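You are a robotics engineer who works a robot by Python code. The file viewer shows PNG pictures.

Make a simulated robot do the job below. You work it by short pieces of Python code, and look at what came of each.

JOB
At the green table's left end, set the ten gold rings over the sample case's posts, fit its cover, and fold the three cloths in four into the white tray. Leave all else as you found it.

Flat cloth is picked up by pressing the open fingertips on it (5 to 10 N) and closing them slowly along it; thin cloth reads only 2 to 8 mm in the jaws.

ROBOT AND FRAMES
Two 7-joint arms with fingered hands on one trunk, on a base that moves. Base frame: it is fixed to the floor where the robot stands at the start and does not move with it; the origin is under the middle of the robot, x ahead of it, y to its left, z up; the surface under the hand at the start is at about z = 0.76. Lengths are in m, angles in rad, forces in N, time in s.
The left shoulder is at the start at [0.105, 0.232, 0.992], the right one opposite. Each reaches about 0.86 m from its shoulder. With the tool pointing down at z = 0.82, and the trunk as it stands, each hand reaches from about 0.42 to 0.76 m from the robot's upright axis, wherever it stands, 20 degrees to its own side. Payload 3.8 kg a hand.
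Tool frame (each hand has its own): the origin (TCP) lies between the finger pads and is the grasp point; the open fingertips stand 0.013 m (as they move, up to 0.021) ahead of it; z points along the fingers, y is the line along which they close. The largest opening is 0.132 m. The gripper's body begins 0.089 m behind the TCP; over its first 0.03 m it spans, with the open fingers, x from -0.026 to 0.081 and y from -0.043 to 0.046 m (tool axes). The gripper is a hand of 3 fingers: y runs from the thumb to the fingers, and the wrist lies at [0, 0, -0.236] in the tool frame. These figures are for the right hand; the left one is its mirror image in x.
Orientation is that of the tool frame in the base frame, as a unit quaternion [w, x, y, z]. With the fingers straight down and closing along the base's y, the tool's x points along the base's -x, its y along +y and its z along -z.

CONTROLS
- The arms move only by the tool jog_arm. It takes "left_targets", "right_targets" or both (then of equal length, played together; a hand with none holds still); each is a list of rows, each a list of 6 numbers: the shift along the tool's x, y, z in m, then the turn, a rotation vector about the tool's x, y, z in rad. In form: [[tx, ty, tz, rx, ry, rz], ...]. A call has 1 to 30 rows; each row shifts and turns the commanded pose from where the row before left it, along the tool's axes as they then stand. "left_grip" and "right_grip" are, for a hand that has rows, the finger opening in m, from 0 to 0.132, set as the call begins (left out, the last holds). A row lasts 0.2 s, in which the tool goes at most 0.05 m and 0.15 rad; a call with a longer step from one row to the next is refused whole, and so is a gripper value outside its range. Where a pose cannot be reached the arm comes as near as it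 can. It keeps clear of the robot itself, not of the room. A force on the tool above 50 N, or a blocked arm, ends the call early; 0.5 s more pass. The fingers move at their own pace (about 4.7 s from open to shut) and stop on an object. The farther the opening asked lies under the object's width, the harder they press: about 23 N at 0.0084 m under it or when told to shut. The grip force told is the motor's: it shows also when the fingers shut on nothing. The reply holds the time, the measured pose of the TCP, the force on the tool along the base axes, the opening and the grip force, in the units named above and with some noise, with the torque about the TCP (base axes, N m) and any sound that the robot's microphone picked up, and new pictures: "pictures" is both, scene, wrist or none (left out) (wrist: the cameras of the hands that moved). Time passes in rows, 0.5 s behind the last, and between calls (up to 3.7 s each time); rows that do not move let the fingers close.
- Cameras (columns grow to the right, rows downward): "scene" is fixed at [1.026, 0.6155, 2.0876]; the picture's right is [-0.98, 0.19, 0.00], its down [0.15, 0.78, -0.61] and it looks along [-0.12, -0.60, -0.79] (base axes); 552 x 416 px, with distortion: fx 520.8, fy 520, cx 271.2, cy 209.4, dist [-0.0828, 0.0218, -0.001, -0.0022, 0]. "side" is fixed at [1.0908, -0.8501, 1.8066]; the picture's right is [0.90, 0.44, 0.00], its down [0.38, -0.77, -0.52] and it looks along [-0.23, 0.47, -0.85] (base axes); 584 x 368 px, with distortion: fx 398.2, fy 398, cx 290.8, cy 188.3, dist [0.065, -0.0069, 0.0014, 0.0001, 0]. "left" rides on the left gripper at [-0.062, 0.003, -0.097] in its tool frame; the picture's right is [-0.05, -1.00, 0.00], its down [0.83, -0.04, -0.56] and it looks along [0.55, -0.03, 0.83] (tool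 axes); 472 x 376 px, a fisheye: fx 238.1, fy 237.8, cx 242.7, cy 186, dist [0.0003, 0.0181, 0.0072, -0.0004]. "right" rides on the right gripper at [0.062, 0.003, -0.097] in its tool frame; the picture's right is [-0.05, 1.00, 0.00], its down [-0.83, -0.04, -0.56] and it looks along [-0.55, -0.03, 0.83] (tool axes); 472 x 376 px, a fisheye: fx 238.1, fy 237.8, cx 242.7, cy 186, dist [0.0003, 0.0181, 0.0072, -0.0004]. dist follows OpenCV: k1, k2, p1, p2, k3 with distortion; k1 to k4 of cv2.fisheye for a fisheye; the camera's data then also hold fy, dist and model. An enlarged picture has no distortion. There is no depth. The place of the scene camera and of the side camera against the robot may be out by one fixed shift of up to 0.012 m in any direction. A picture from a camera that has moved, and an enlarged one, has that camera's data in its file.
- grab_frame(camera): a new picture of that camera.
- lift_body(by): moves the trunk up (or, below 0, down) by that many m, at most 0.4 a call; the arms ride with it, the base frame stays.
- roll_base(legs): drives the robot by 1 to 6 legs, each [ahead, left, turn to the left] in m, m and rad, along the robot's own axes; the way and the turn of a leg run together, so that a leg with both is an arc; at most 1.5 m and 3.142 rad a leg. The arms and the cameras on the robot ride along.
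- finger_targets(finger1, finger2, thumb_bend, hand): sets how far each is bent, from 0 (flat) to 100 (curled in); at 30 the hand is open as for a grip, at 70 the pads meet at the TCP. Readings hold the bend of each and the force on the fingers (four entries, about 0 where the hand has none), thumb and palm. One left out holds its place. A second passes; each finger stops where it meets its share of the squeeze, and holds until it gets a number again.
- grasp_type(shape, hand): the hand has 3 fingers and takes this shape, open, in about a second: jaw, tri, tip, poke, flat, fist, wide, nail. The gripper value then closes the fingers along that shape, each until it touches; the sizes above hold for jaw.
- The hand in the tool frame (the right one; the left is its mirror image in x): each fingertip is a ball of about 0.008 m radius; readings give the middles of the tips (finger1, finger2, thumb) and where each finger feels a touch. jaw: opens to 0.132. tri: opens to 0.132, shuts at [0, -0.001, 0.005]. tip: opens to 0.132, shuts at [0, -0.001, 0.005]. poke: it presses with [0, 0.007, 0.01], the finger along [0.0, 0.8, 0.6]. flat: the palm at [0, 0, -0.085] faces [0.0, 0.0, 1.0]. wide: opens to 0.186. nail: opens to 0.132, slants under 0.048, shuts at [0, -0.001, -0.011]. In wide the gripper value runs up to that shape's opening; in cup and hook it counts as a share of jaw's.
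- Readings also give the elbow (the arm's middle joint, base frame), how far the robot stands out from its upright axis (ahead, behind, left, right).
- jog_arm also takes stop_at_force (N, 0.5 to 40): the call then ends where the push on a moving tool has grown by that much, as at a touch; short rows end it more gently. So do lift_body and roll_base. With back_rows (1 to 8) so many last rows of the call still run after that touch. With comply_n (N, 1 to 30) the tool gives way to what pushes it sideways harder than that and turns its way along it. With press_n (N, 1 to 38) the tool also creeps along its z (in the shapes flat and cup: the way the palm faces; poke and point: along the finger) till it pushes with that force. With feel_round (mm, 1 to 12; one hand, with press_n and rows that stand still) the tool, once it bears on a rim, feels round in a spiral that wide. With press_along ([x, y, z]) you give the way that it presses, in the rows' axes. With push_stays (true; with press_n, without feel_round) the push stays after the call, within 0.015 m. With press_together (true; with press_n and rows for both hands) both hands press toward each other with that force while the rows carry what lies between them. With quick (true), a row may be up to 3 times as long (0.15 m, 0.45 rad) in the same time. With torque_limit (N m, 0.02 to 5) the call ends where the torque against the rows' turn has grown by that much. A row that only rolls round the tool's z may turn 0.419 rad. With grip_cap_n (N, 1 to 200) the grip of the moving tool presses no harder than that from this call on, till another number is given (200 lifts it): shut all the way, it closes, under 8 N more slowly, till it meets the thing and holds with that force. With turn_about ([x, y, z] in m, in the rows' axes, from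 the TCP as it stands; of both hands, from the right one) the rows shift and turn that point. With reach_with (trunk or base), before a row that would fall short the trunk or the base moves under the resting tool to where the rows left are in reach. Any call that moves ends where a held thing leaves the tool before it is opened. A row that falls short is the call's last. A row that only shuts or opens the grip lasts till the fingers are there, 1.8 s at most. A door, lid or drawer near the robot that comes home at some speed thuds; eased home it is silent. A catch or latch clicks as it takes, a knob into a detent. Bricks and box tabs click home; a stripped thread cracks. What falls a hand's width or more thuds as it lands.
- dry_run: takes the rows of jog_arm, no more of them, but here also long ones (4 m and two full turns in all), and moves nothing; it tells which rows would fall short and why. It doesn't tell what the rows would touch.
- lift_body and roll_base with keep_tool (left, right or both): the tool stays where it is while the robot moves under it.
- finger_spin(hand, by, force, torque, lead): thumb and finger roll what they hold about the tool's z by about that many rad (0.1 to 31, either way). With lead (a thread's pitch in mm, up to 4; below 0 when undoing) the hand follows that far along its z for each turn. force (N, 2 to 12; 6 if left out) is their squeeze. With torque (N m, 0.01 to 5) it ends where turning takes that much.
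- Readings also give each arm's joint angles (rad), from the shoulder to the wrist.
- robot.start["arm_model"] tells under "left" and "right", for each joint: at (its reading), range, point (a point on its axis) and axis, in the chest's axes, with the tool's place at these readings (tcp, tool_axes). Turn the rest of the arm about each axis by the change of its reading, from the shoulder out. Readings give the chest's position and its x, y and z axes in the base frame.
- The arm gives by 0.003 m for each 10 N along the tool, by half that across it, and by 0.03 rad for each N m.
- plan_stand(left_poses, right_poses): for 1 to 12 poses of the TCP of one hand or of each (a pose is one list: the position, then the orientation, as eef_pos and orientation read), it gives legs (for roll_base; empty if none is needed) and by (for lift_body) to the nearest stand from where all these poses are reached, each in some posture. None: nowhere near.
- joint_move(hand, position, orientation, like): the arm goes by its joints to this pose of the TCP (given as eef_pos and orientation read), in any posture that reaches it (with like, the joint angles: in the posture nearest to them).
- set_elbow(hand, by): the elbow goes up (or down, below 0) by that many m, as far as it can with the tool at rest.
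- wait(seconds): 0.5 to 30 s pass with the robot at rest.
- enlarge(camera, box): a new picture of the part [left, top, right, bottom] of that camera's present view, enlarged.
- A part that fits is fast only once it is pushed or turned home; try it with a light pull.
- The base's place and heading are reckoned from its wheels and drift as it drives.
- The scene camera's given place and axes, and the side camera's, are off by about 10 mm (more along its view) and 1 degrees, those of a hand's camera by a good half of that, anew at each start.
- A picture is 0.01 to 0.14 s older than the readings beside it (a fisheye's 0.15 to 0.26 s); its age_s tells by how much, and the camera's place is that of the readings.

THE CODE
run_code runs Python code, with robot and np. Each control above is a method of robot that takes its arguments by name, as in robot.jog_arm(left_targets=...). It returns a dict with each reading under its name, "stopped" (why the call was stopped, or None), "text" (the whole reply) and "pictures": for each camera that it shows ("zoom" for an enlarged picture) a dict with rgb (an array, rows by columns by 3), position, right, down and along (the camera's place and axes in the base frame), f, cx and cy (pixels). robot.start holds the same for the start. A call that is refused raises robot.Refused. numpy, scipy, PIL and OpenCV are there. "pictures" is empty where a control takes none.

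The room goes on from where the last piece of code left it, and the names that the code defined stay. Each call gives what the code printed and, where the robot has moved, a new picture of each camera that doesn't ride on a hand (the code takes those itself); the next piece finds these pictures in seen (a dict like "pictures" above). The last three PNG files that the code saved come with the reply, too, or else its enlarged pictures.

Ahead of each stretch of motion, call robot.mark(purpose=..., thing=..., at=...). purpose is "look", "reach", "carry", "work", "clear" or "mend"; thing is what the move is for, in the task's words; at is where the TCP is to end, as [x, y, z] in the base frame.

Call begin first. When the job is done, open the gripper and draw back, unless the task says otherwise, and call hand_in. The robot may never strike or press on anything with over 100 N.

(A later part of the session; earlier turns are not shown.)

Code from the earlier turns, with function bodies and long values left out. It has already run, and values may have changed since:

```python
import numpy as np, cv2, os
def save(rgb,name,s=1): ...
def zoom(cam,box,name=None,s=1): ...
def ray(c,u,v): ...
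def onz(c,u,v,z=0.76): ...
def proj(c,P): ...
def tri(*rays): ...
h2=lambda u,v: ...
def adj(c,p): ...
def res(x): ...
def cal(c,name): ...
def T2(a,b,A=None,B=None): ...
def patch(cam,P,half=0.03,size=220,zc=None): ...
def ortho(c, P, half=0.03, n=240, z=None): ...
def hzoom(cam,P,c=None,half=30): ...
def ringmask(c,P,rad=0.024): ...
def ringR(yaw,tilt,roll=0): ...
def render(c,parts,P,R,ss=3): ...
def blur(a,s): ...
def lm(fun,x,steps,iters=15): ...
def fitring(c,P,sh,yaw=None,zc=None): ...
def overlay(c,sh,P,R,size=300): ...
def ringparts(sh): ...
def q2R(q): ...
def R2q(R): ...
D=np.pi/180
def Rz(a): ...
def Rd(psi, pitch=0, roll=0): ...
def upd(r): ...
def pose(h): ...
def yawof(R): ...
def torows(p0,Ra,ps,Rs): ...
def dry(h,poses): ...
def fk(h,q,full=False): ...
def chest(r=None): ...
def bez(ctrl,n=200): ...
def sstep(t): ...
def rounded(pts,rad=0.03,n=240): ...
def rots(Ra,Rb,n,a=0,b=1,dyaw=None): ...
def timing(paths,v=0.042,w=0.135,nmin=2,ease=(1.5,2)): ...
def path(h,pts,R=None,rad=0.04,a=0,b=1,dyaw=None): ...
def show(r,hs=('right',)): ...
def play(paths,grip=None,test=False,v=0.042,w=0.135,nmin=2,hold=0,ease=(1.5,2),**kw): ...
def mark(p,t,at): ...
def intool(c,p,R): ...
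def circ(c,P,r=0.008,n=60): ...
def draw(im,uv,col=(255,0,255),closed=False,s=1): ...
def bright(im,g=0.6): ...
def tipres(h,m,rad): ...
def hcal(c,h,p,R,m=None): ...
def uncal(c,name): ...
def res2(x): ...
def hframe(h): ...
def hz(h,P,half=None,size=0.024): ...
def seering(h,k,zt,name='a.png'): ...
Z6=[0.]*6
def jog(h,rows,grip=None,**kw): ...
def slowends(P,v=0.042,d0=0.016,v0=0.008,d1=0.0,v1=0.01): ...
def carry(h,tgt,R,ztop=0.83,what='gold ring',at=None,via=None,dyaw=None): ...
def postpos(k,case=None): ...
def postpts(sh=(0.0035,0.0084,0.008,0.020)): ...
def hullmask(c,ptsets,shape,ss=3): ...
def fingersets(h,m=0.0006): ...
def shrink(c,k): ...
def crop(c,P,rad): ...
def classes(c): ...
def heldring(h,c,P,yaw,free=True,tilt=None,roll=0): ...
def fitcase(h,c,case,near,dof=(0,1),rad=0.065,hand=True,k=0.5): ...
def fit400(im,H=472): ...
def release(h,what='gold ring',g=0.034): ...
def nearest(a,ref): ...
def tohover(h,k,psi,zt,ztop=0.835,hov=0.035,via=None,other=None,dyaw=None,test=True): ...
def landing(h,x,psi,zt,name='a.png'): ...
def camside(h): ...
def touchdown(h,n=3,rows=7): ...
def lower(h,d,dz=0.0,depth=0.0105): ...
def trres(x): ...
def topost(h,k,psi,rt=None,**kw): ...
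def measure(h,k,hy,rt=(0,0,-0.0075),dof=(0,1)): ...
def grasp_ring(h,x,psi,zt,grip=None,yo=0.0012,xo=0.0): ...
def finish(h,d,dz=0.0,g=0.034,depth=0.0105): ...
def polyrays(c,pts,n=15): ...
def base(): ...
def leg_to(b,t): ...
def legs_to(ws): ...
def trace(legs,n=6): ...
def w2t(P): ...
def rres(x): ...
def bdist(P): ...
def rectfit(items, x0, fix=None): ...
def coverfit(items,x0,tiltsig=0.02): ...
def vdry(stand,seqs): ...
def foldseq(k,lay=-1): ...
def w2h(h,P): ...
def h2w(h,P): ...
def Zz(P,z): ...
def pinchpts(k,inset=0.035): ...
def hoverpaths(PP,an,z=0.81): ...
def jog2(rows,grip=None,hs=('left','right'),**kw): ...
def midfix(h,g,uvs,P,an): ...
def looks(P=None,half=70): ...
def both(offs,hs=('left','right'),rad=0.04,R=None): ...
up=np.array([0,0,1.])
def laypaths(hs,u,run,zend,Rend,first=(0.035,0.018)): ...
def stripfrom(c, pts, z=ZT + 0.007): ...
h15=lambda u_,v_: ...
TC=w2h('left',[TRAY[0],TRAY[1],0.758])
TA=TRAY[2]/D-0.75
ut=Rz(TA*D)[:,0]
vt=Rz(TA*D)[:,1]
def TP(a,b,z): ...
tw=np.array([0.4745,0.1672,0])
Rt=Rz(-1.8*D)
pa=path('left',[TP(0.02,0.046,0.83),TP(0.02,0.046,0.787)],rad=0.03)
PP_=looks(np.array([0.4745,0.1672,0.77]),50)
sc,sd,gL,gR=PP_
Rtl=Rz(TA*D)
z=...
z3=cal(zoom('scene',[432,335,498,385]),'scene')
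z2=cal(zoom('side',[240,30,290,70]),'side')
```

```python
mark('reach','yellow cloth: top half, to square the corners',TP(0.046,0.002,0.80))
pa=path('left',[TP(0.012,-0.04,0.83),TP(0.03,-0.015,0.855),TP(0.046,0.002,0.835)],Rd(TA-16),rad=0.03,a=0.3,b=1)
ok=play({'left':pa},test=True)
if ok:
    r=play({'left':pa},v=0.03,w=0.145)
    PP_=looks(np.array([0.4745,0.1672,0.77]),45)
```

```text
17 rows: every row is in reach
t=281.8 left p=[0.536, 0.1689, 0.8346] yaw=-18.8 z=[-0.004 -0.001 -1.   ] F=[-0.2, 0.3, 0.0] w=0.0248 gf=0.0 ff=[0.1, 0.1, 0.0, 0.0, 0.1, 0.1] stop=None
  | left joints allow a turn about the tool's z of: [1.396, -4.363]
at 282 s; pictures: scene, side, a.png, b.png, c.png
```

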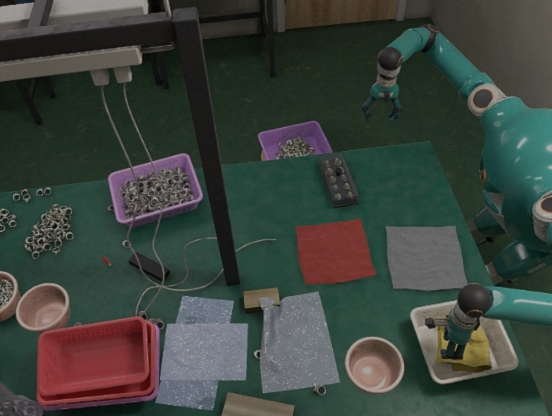

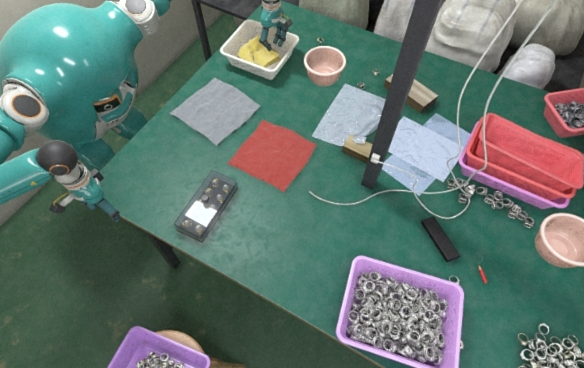

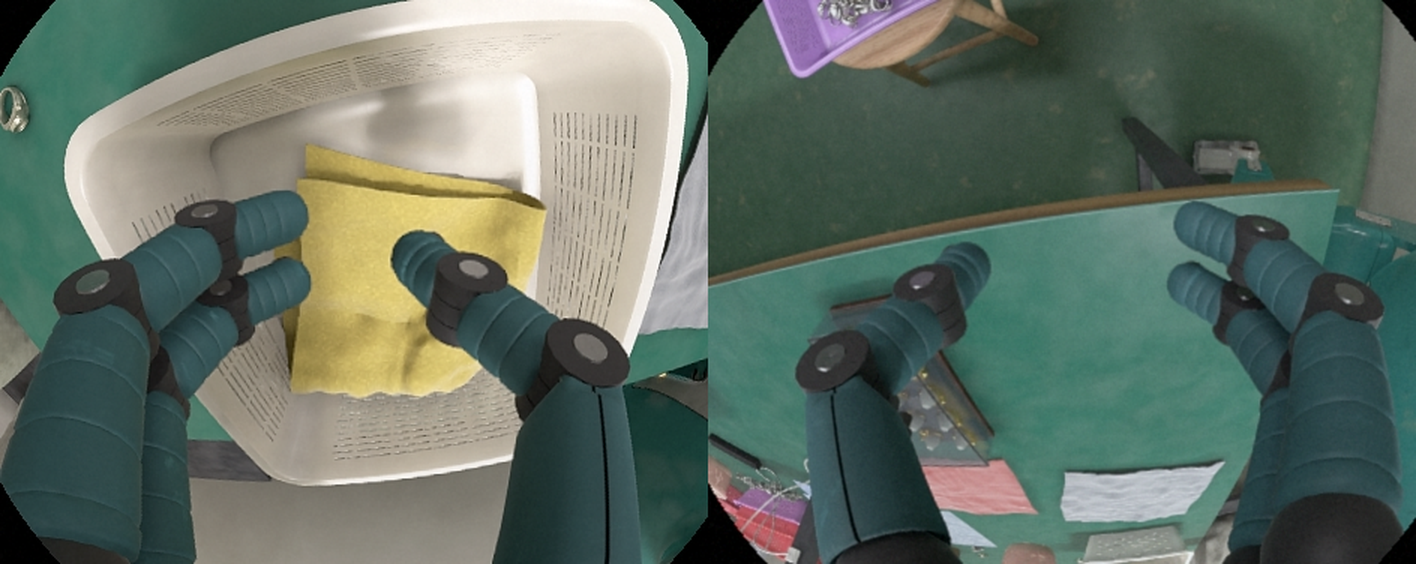

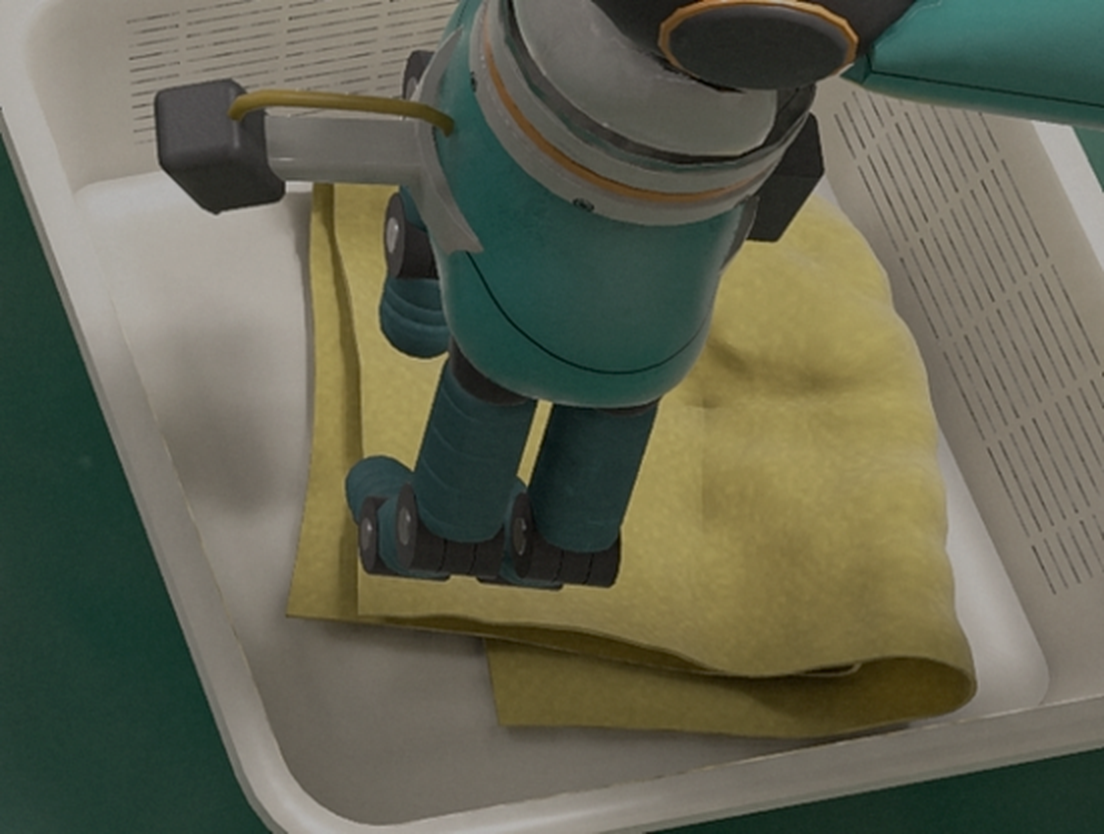

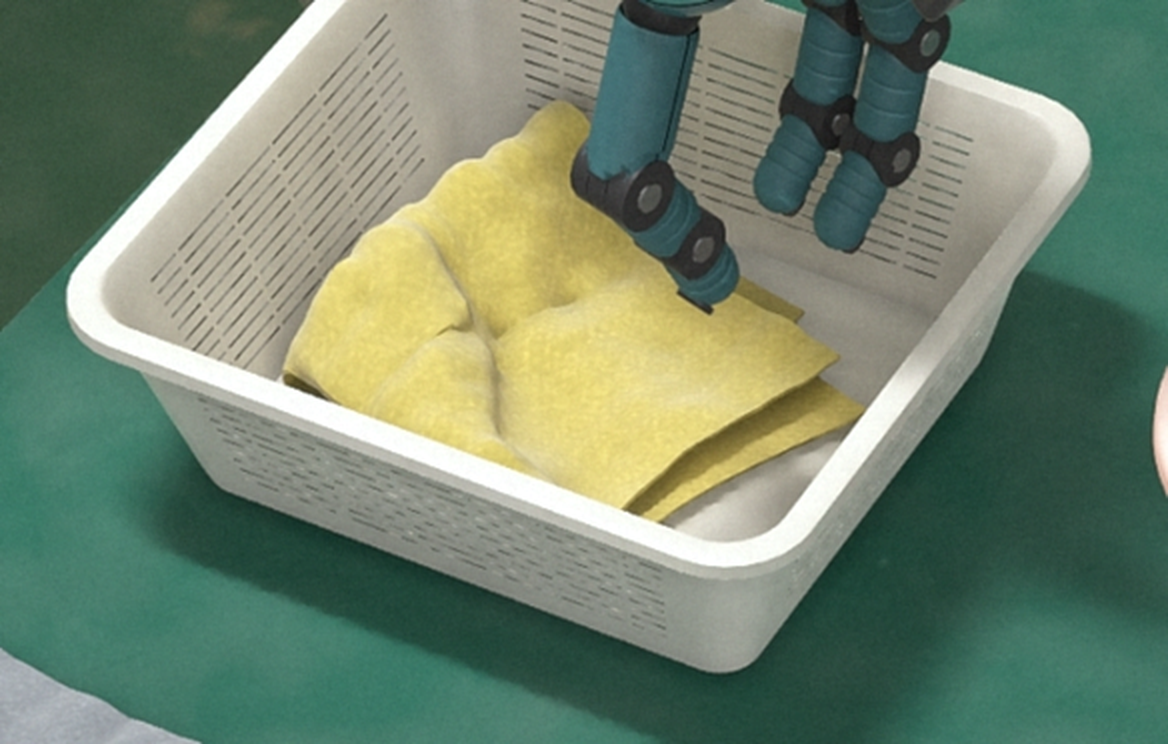

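```python
sc,sd,gL,gR=PP_
tl=lambda X:np.round((X-Zz(TC,0))@Rtl,4)
for nm,A,z in [('L4',(298,179),0.773),('L3',(306,144),0.765),('top fold corner',(546,208),0.776),('fold2 +y',(292,392),0.78),('L3 mid edge',(420,172),0.765),('L4 mid edge',(420,195),0.773)]:
    print(nm,tl(onz(gL,*h15(*A),z)))
for nm,A in [('floor corner +x-y',(535,72)),('floor corner +x+y',(208,140))]:
    print(nm,tl(onz(gL,*h15(*A),0.762)))
z=hz('left',TP(0.04,0.0,0.77),75);save(bright(z['rgb'],1.1),'a.png',2)
```

```text
L4 [0.0573 0.0256 0.773 ]
L3 [0.0701 0.0193 0.765 ]
top fold corner [ 0.0211 -0.0849  0.776 ]
fold2 +y [-0.0718  0.0743  0.78  ]
L3 mid edge [ 0.0455 -0.0275  0.765 ]
L4 mid edge [ 0.0375 -0.025   0.773 ]
floor corner +x-y [ 0.0839 -0.0893  0.762 ]
floor corner +x+y [0.0857 0.0645 0.762 ]
at 282 s; pictures: a.png
```

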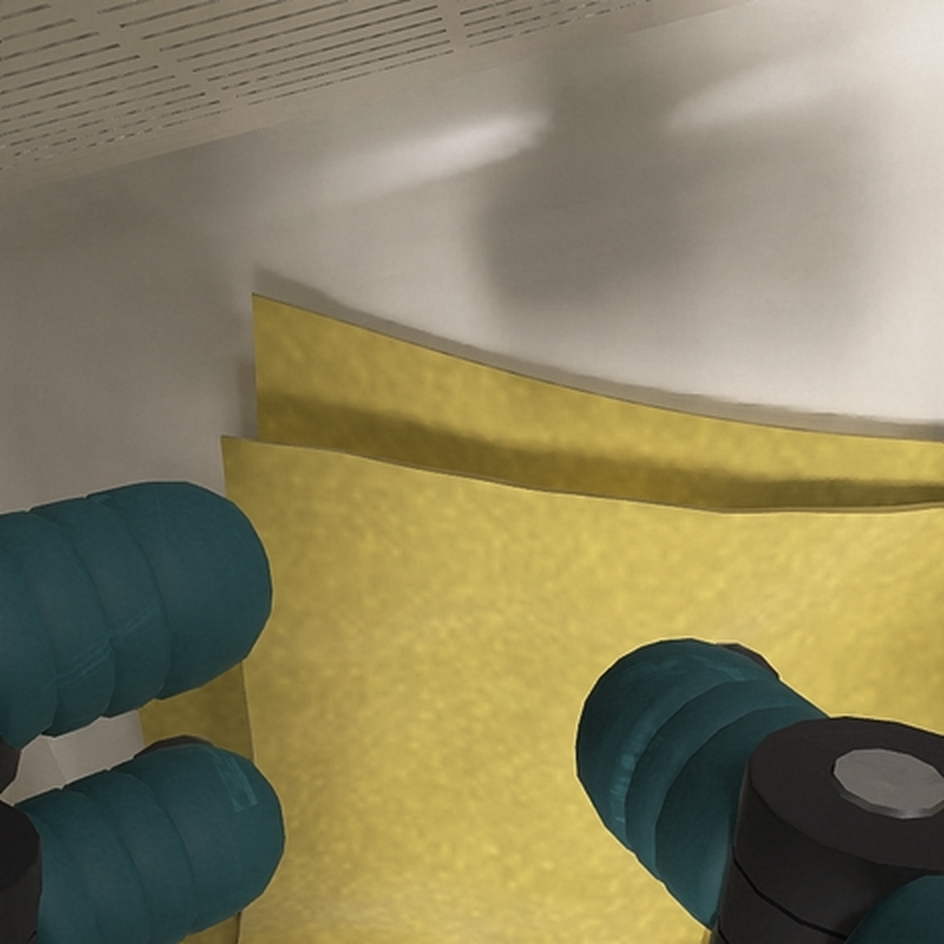

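```python
mark('work','yellow cloth: square the corners',TP(0.027,0.012,0.778))
r=play({'left':path('left',[TP(0.043,-0.006,0.80),TP(0.043,-0.006,0.781)],rad=0.01)},v=0.016)
p,R=pose('left');d=R.T@(-0.016*ut+0.018*vt)
rows=[Z6]*4+[[d[0]/5,d[1]/5,0,0,0,-6*D/5]]*5
r=jog('left',rows,press_n=3)
PP_=looks(np.array([0.4745,0.1672,0.77]),45)
```

```text
t=283.3 left p=[0.5326, 0.1605, 0.7809] yaw=-18.6 z=[-0.005 -0.003 -1.   ] F=[-0.2, 0.4, 0.3] w=0.0248 gf=0.0 ff=[0.0, 0.1, 0.0, 0.0, 0.0, 0.1] stop=None
  | left joints allow a turn about the tool's z of: [1.396, -4.363]
t=285.6 left p=[0.517, 0.1783, 0.7786] yaw=-12.4 z=[ 0.002 -0.004 -1.   ] F=[0.5, 0.0, 4.9] w=0.0238 gf=0.1 ff=[0.0, 0.0, 0.1, 0.0, 0.0, 0.0] stop=None
  | left joints allow a turn about the tool's z of: [1.571, -4.363]
at 286 s; pictures: scene, side, a.png, b.png, c.png
```

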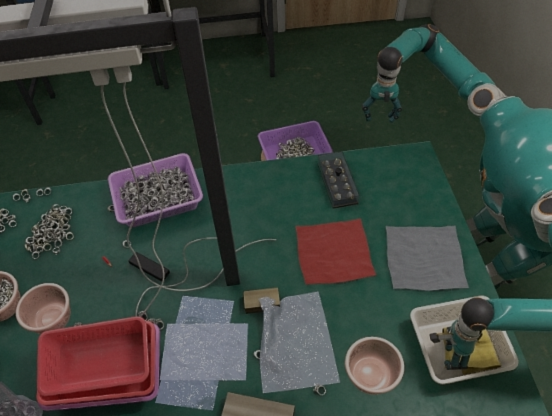

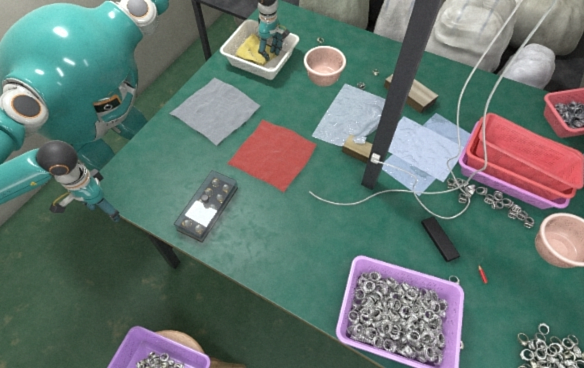

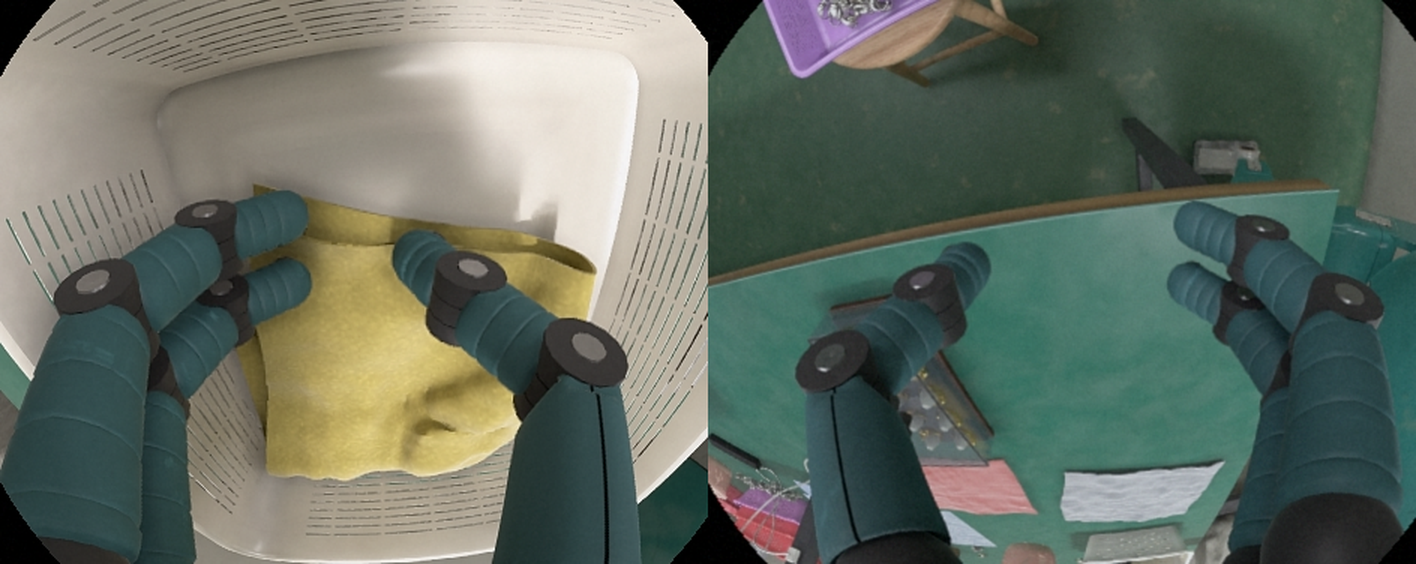

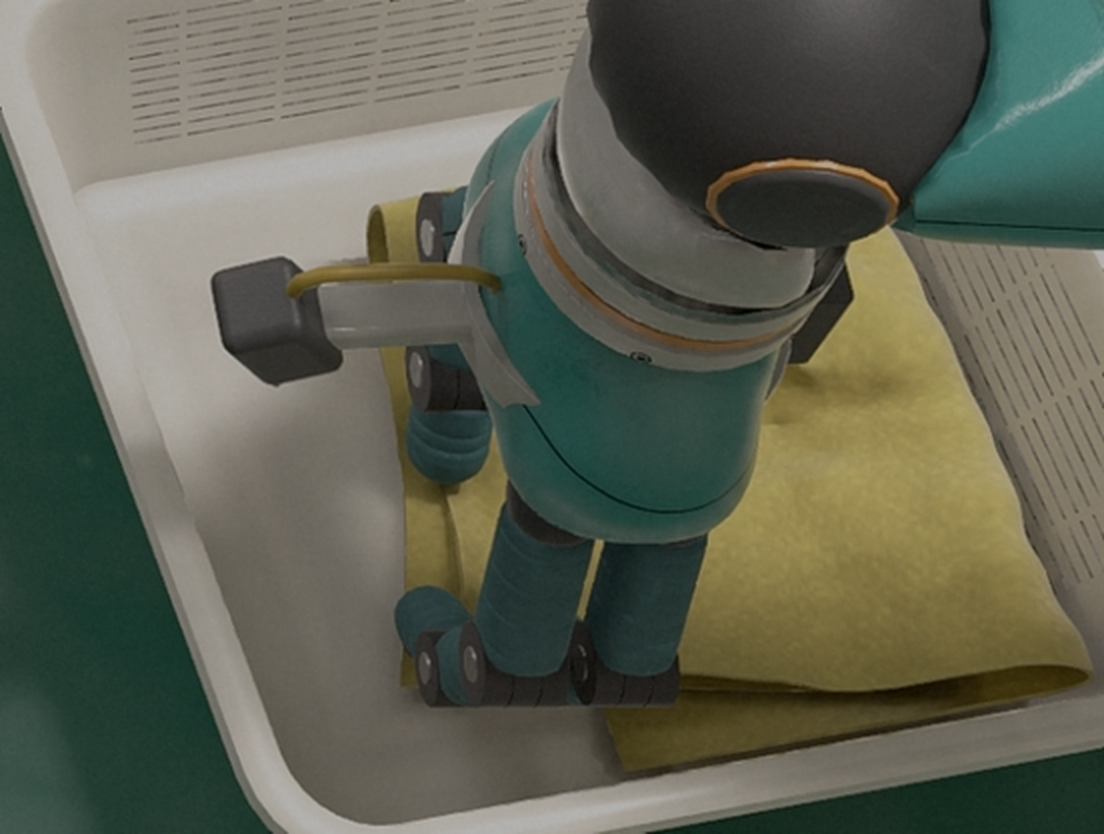

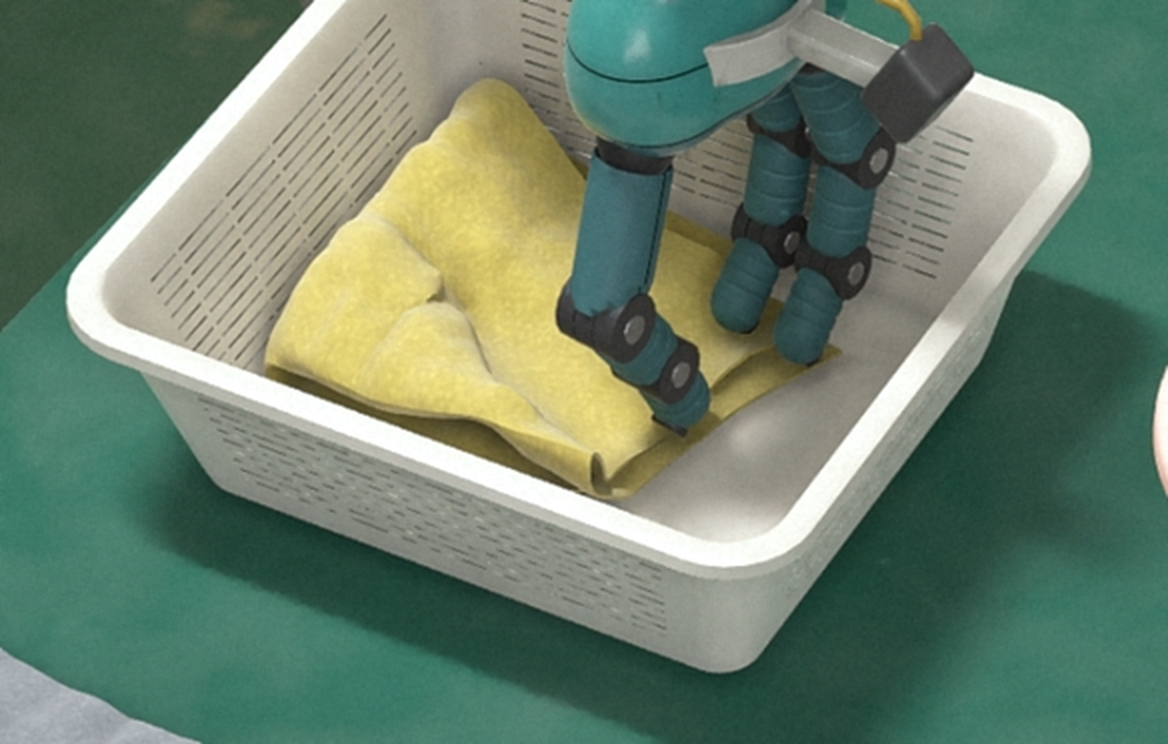

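```python
TC=TC-0.011*vt   # the floor's corners in the hand camera put the tray's middle here
p,R=pose('left');d=R.T@(0.004*ut-0.016*vt)
mark('mend','yellow cloth: slide it off the tray wall',p+R@d)
r=jog('left',[[d[0]/4,d[1]/4,0,0,0,0]]*4,press_n=3)
mark('reach','yellow cloth: edge of the top half',TP(0.028,-0.025,0.80))
p,R=pose('left')
pa=path('left',[p+0.03*up,TP(0.025,-0.005,0.835),TP(0.028,-0.022,0.815)],Rd(TA+72),rad=0.02,a=0.25,b=1)
if play({'left':pa},test=True):
    r=play({'left':pa},v=0.03,w=0.145)
    PP_=looks(np.array([0.4745,0.1672,0.77]),45)
```

```text
t=286.9 left p=[0.52, 0.1627, 0.7788] yaw=-12.5 z=[ 0.002 -0.    -1.   ] F=[-0.2, 1.3, 3.3] w=0.0245 gf=0.0 ff=[0.0, 0.0, 0.1, 0.1, 0.0, 0.1] stop=None
  | left joints allow a turn about the tool's z of: [1.571, -4.363]
13 rows: every row is in reach
t=290.0 left p=[0.5165, 0.1343, 0.8143] yaw=69.4 z=[-0.005 -0.003 -1.   ] F=[-0.5, 0.7, -0.2] w=0.0244 gf=0.1 ff=[0.1, 0.0, 0.0, 0.1, 0.1, 0.1] stop=None
  | left joints allow a turn about the tool's z of: [3.142, -2.793]
at 290 s; pictures: scene, side, a.png, b.png, c.png
```

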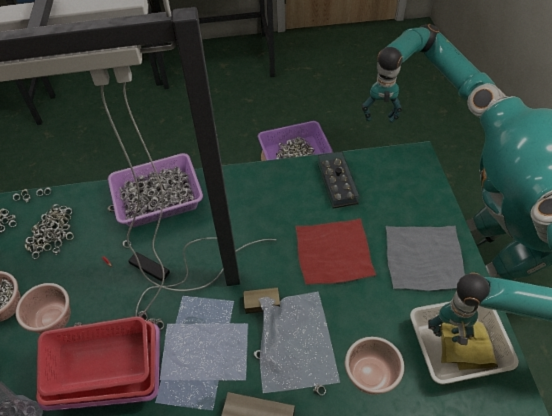

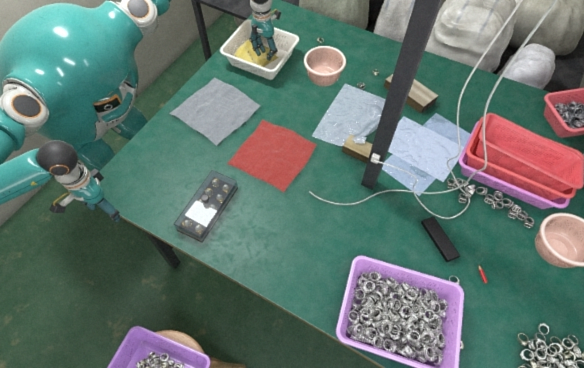

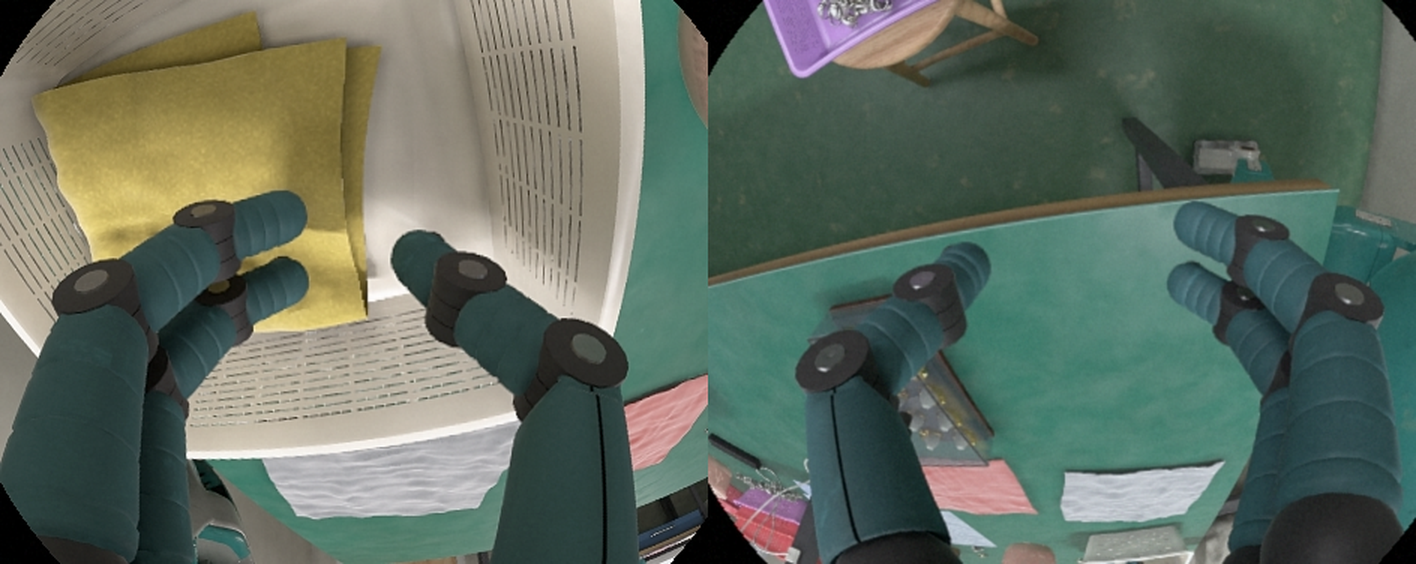

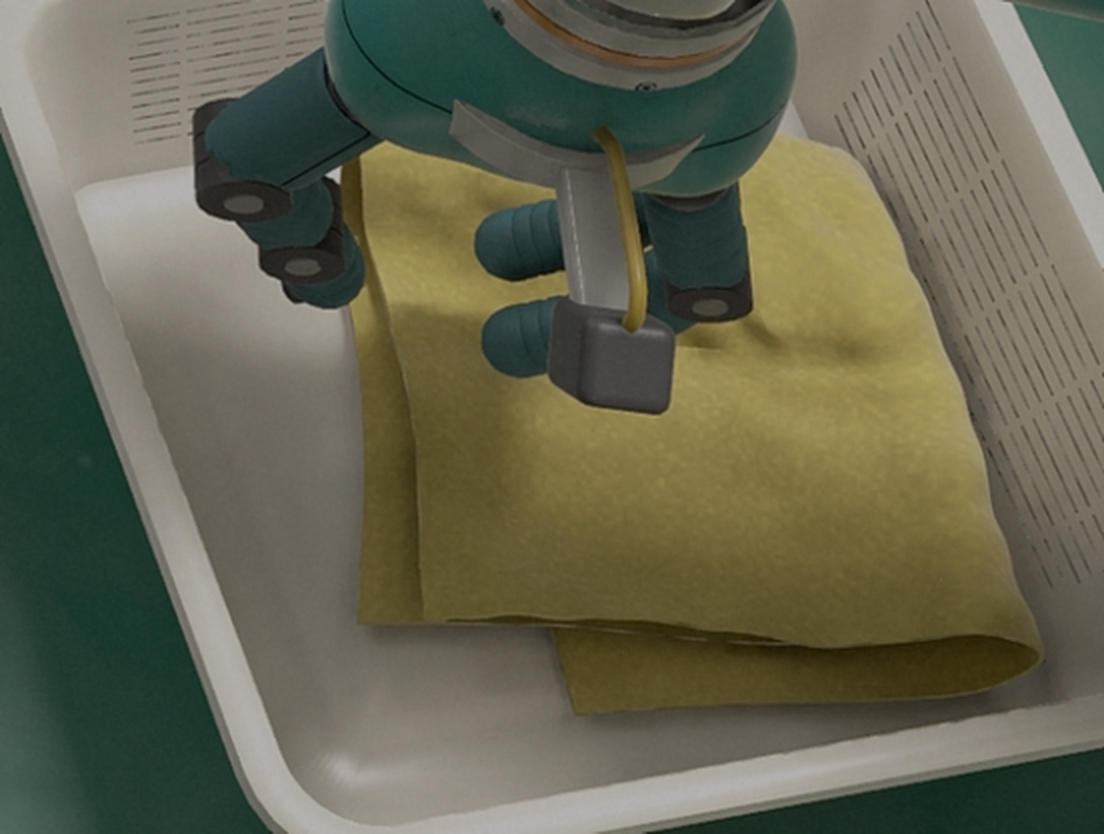

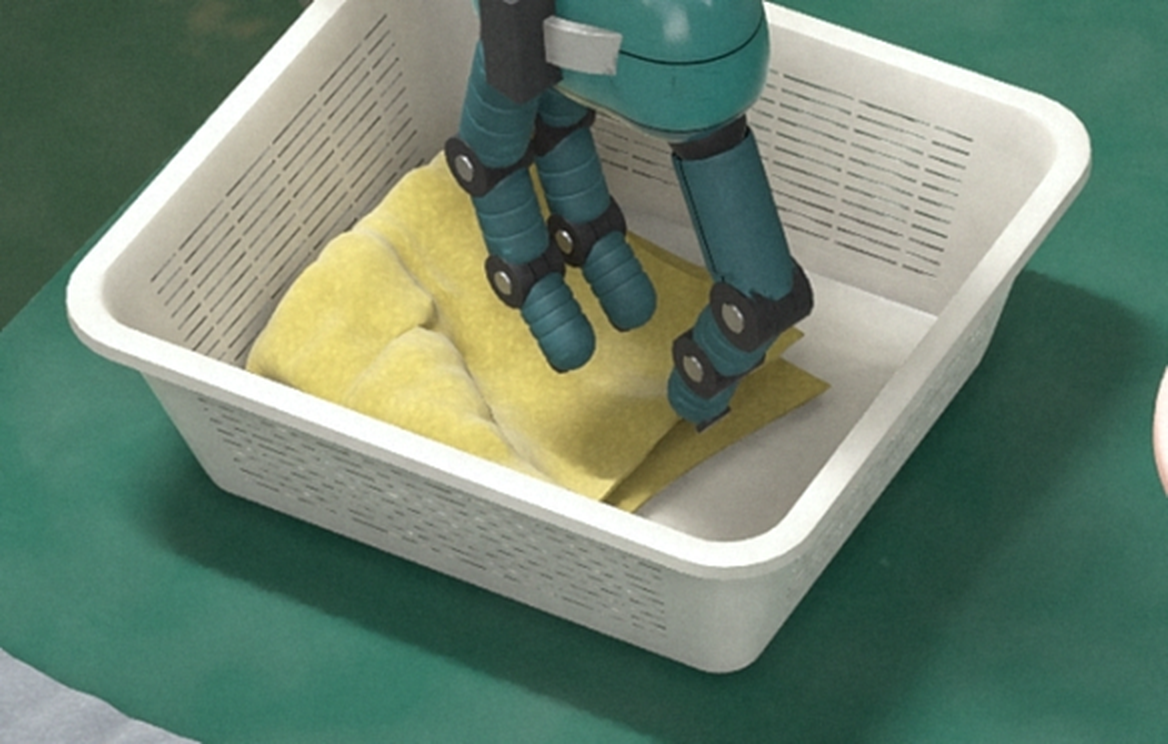

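```python
sc,sd,gL,gR=PP_
tl=lambda X:np.round((X-Zz(TC,0))@Rtl,4)
for nm,A,z in [('L1',(256,11),0.763),('L4',(346,37),0.773),('L3',(381,46),0.766),('top fold corner',(367,317),0.778),('fold2 +y',(33,97),0.778),('L3 mid edge',(363,190),0.765),('L4 mid edge',(345,200),0.773)]:
    print(nm,tl(onz(gL,*h15(*A),z)))
tw_=lambda X:np.round((X-tw)@Rt,4)
for nm,A,B in [('L4 corner',(424,618),(802,335)),('L3 corner',(359,623),(829,386))]:
    X,e=T2(A,B,sc,sd);print(nm,tw_(X),np.round(e,4))
for nm,A,z in [('L1',(576,714),0.761),('fold2 +y',(1043,655),0.772),('closed corner',(840,148),0.777),('crease corner',(345,165),0.772)]:
    print(nm,tw_(onz(sc,*h2(*A),z)))
z=hz('left',TP(0.03,0.03,0.77),60);save(bright(z['rgb'],0.8),'a.png',2)
z3=cal(zoom('scene',[440,345,490,378]),'scene');save(bright(z3['rgb'],0.55),'b.png',2)
```

```text
L1 [0.0147 0.0615 0.763 ]
L4 [0.0433 0.0401 0.773 ]
L3 [0.0542 0.0343 0.766 ]
top fold corner [ 0.0207 -0.073   0.778 ]
fold2 +y [-0.0869  0.0745  0.778 ]
L3 mid edge [ 0.0333 -0.019   0.765 ]
L4 mid edge [ 0.0263 -0.0184  0.773 ]
L4 corner [0.047  0.0388 0.7732] [0.0001 0.0001]
L3 corner [0.0579 0.0341 0.7628] [0.0001 0.0001]
L1 [0.018  0.0614 0.761 ]
fold2 +y [-0.0824  0.0703  0.772 ]
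closed corner [-0.086  -0.0486  0.777 ]
crease corner [ 0.0247 -0.0671  0.772 ]
at 290 s; pictures: a.png, b.png
```

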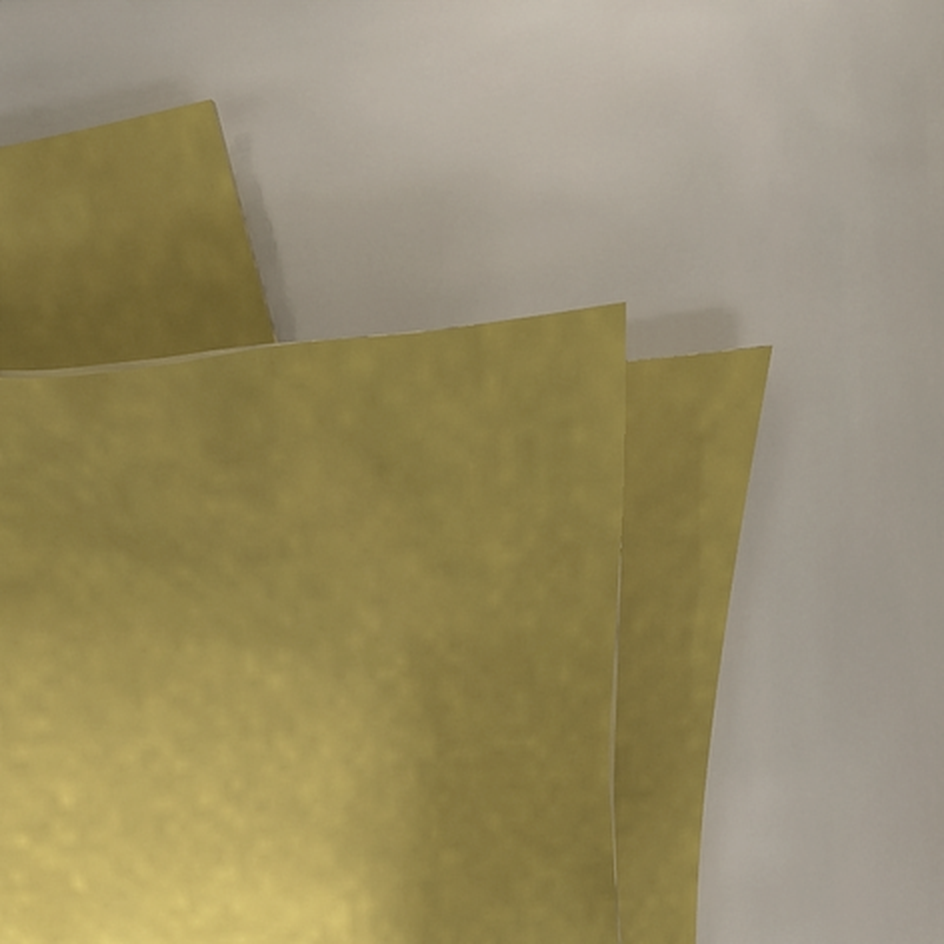

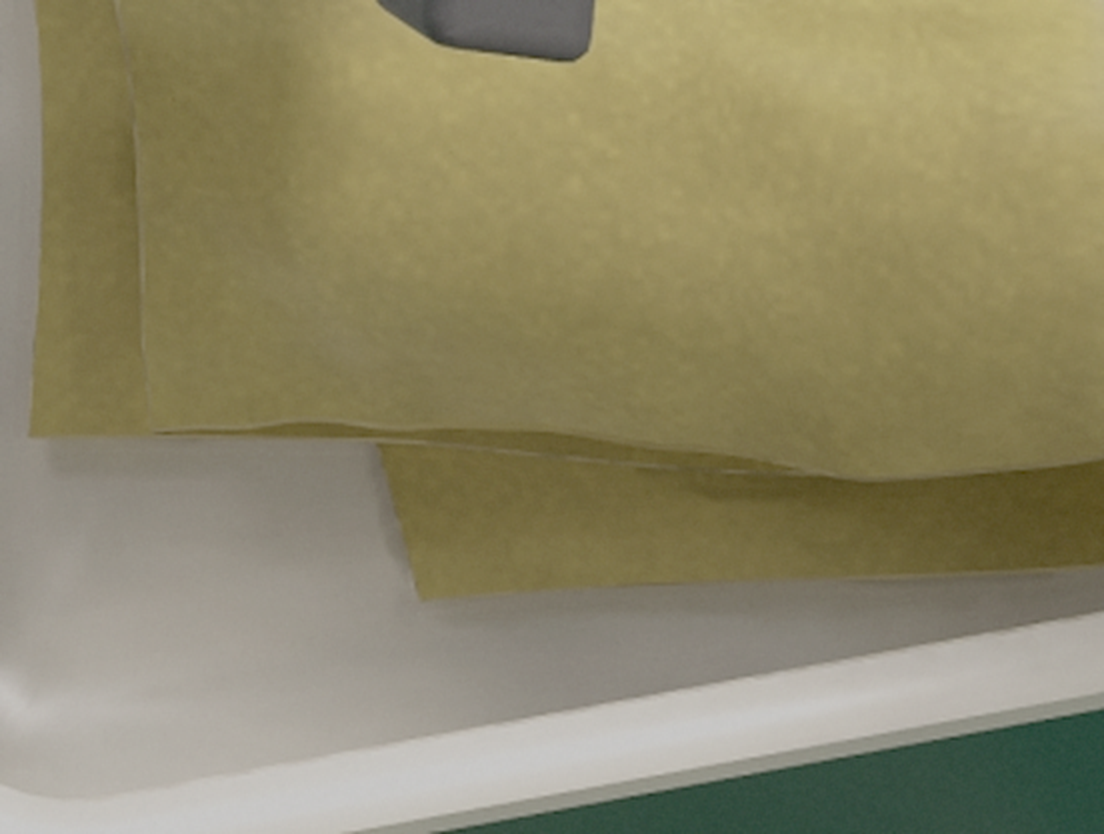

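```python
mark('reach','yellow cloth: edge of the top half',TP(0.0335,0.002,0.779))
r=play({'left':path('left',[TP(0.0335,0.002,0.80),TP(0.0335,0.002,0.784)],Rd(TA+71,roll=4),rad=0.012,b=0.8)},v=0.016)
r=jog('left',[Z6]*5,press_n=6)
g0=hframe('left')
mark('work','yellow cloth: pinch the top half',pose('left')[0])
r=jog('left',[Z6]*7,grip=0,press_n=6,grip_cap_n=7.5)
PP_=looks(np.array([0.4745,0.1672,0.77]),45)
save(np.hstack([bright(g0['rgb'],0.9),bright(PP_[2]['rgb'],0.9)]),'a.png',1.5)
```

```text
t=291.4 left p=[0.5228, 0.1582, 0.7839] yaw=68.6 z=[-0.06   0.024 -0.998] F=[-0.3, 0.4, 0.1] w=0.0244 gf=0.1 ff=[0.0, 0.1, 0.0, 0.0, 0.1, 0.0] stop=None
  | left joints allow a turn about the tool's z of: [2.967, -2.793]
t=292.5 left p=[0.5224, 0.1585, 0.7774] yaw=68.6 z=[-0.056  0.022 -0.998] F=[-1.0, -0.2, 6.0] w=0.0245 gf=0.2 ff=[0.0, 0.0, 0.1, 0.1, 2.0, 0.0] stop=None
  | left joints allow a turn about the tool's z of: [2.967, -2.793]
t=295.7 left p=[0.5225, 0.1588, 0.7781] yaw=68.5 z=[-0.064  0.027 -0.998] F=[-0.3, 0.7, 5.8] w=0.0 gf=7.6 ff=[0.0, 0.0, 0.0, 0.1, 0.0, 0.0] stop=None
  | left joints allow a turn about the tool's z of: [2.967, -2.793]
at 296 s; pictures: scene, side, b.png, c.png, a.png
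```

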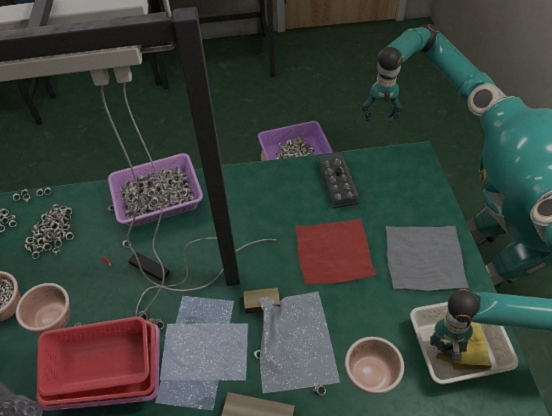

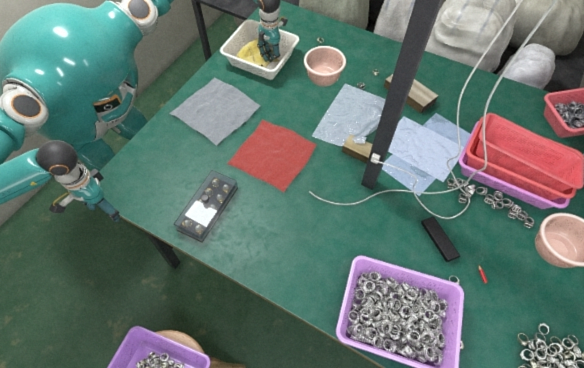

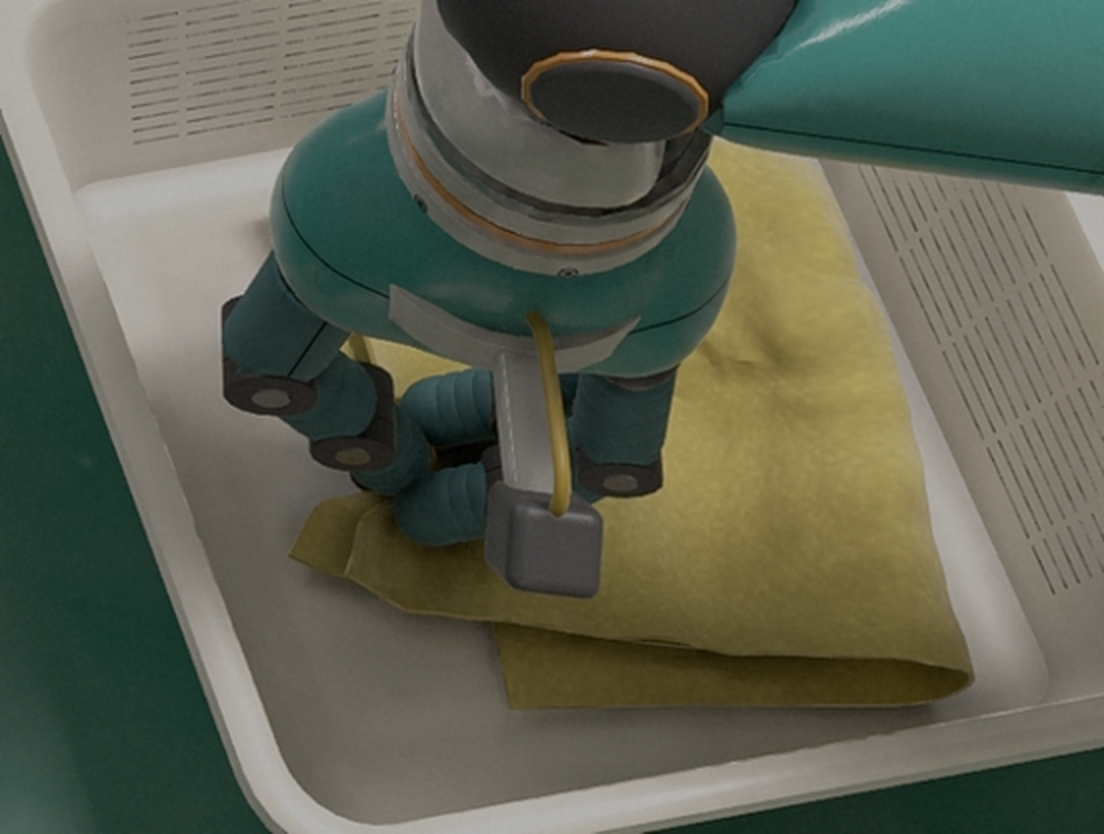

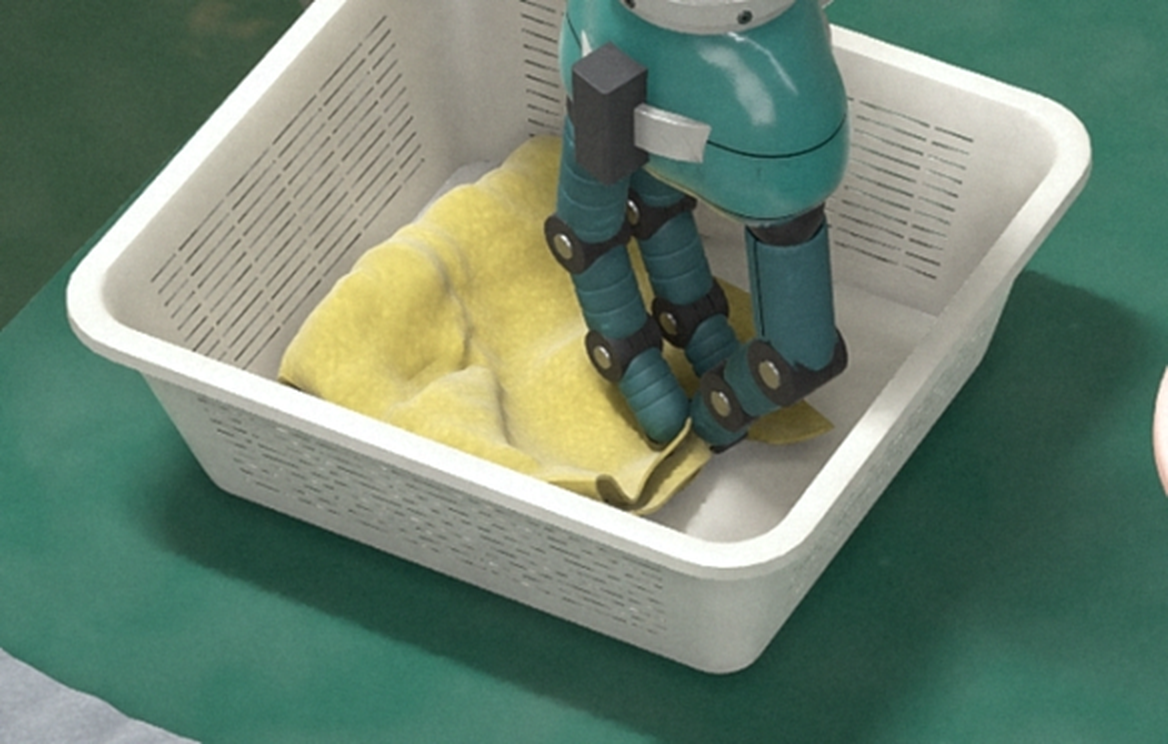

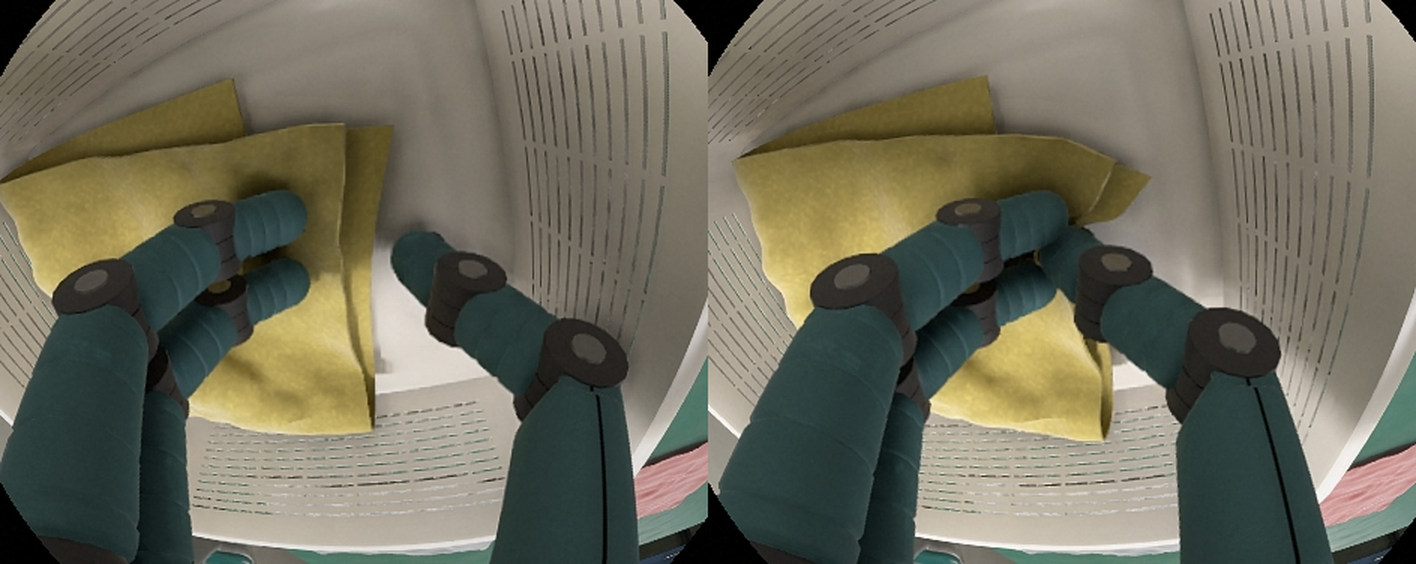

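```python
p,R=pose('left')
mark('work','yellow cloth: lift the top half',p+0.04*up-0.012*ut)
r=play({'left':path('left',[p+0.02*up-0.003*ut,p+0.04*up-0.012*ut+0.004*vt],rad=0.02)},v=0.01)
PP_=looks(np.array([0.4745,0.1672,0.77]),45)
```

```text
t=297.2 left p=[0.5108, 0.1632, 0.8153] yaw=68.5 z=[-0.066  0.025 -0.998] F=[-0.3, 0.4, -0.1] w=0.0 gf=7.4 ff=[0.0, 0.0, 0.0, 0.0, 0.0, 0.0] stop=None
  | left joints allow a turn about the tool's z of: [2.967, -2.793]
at 297 s; pictures: scene, side, a.png, b.png, c.png
```

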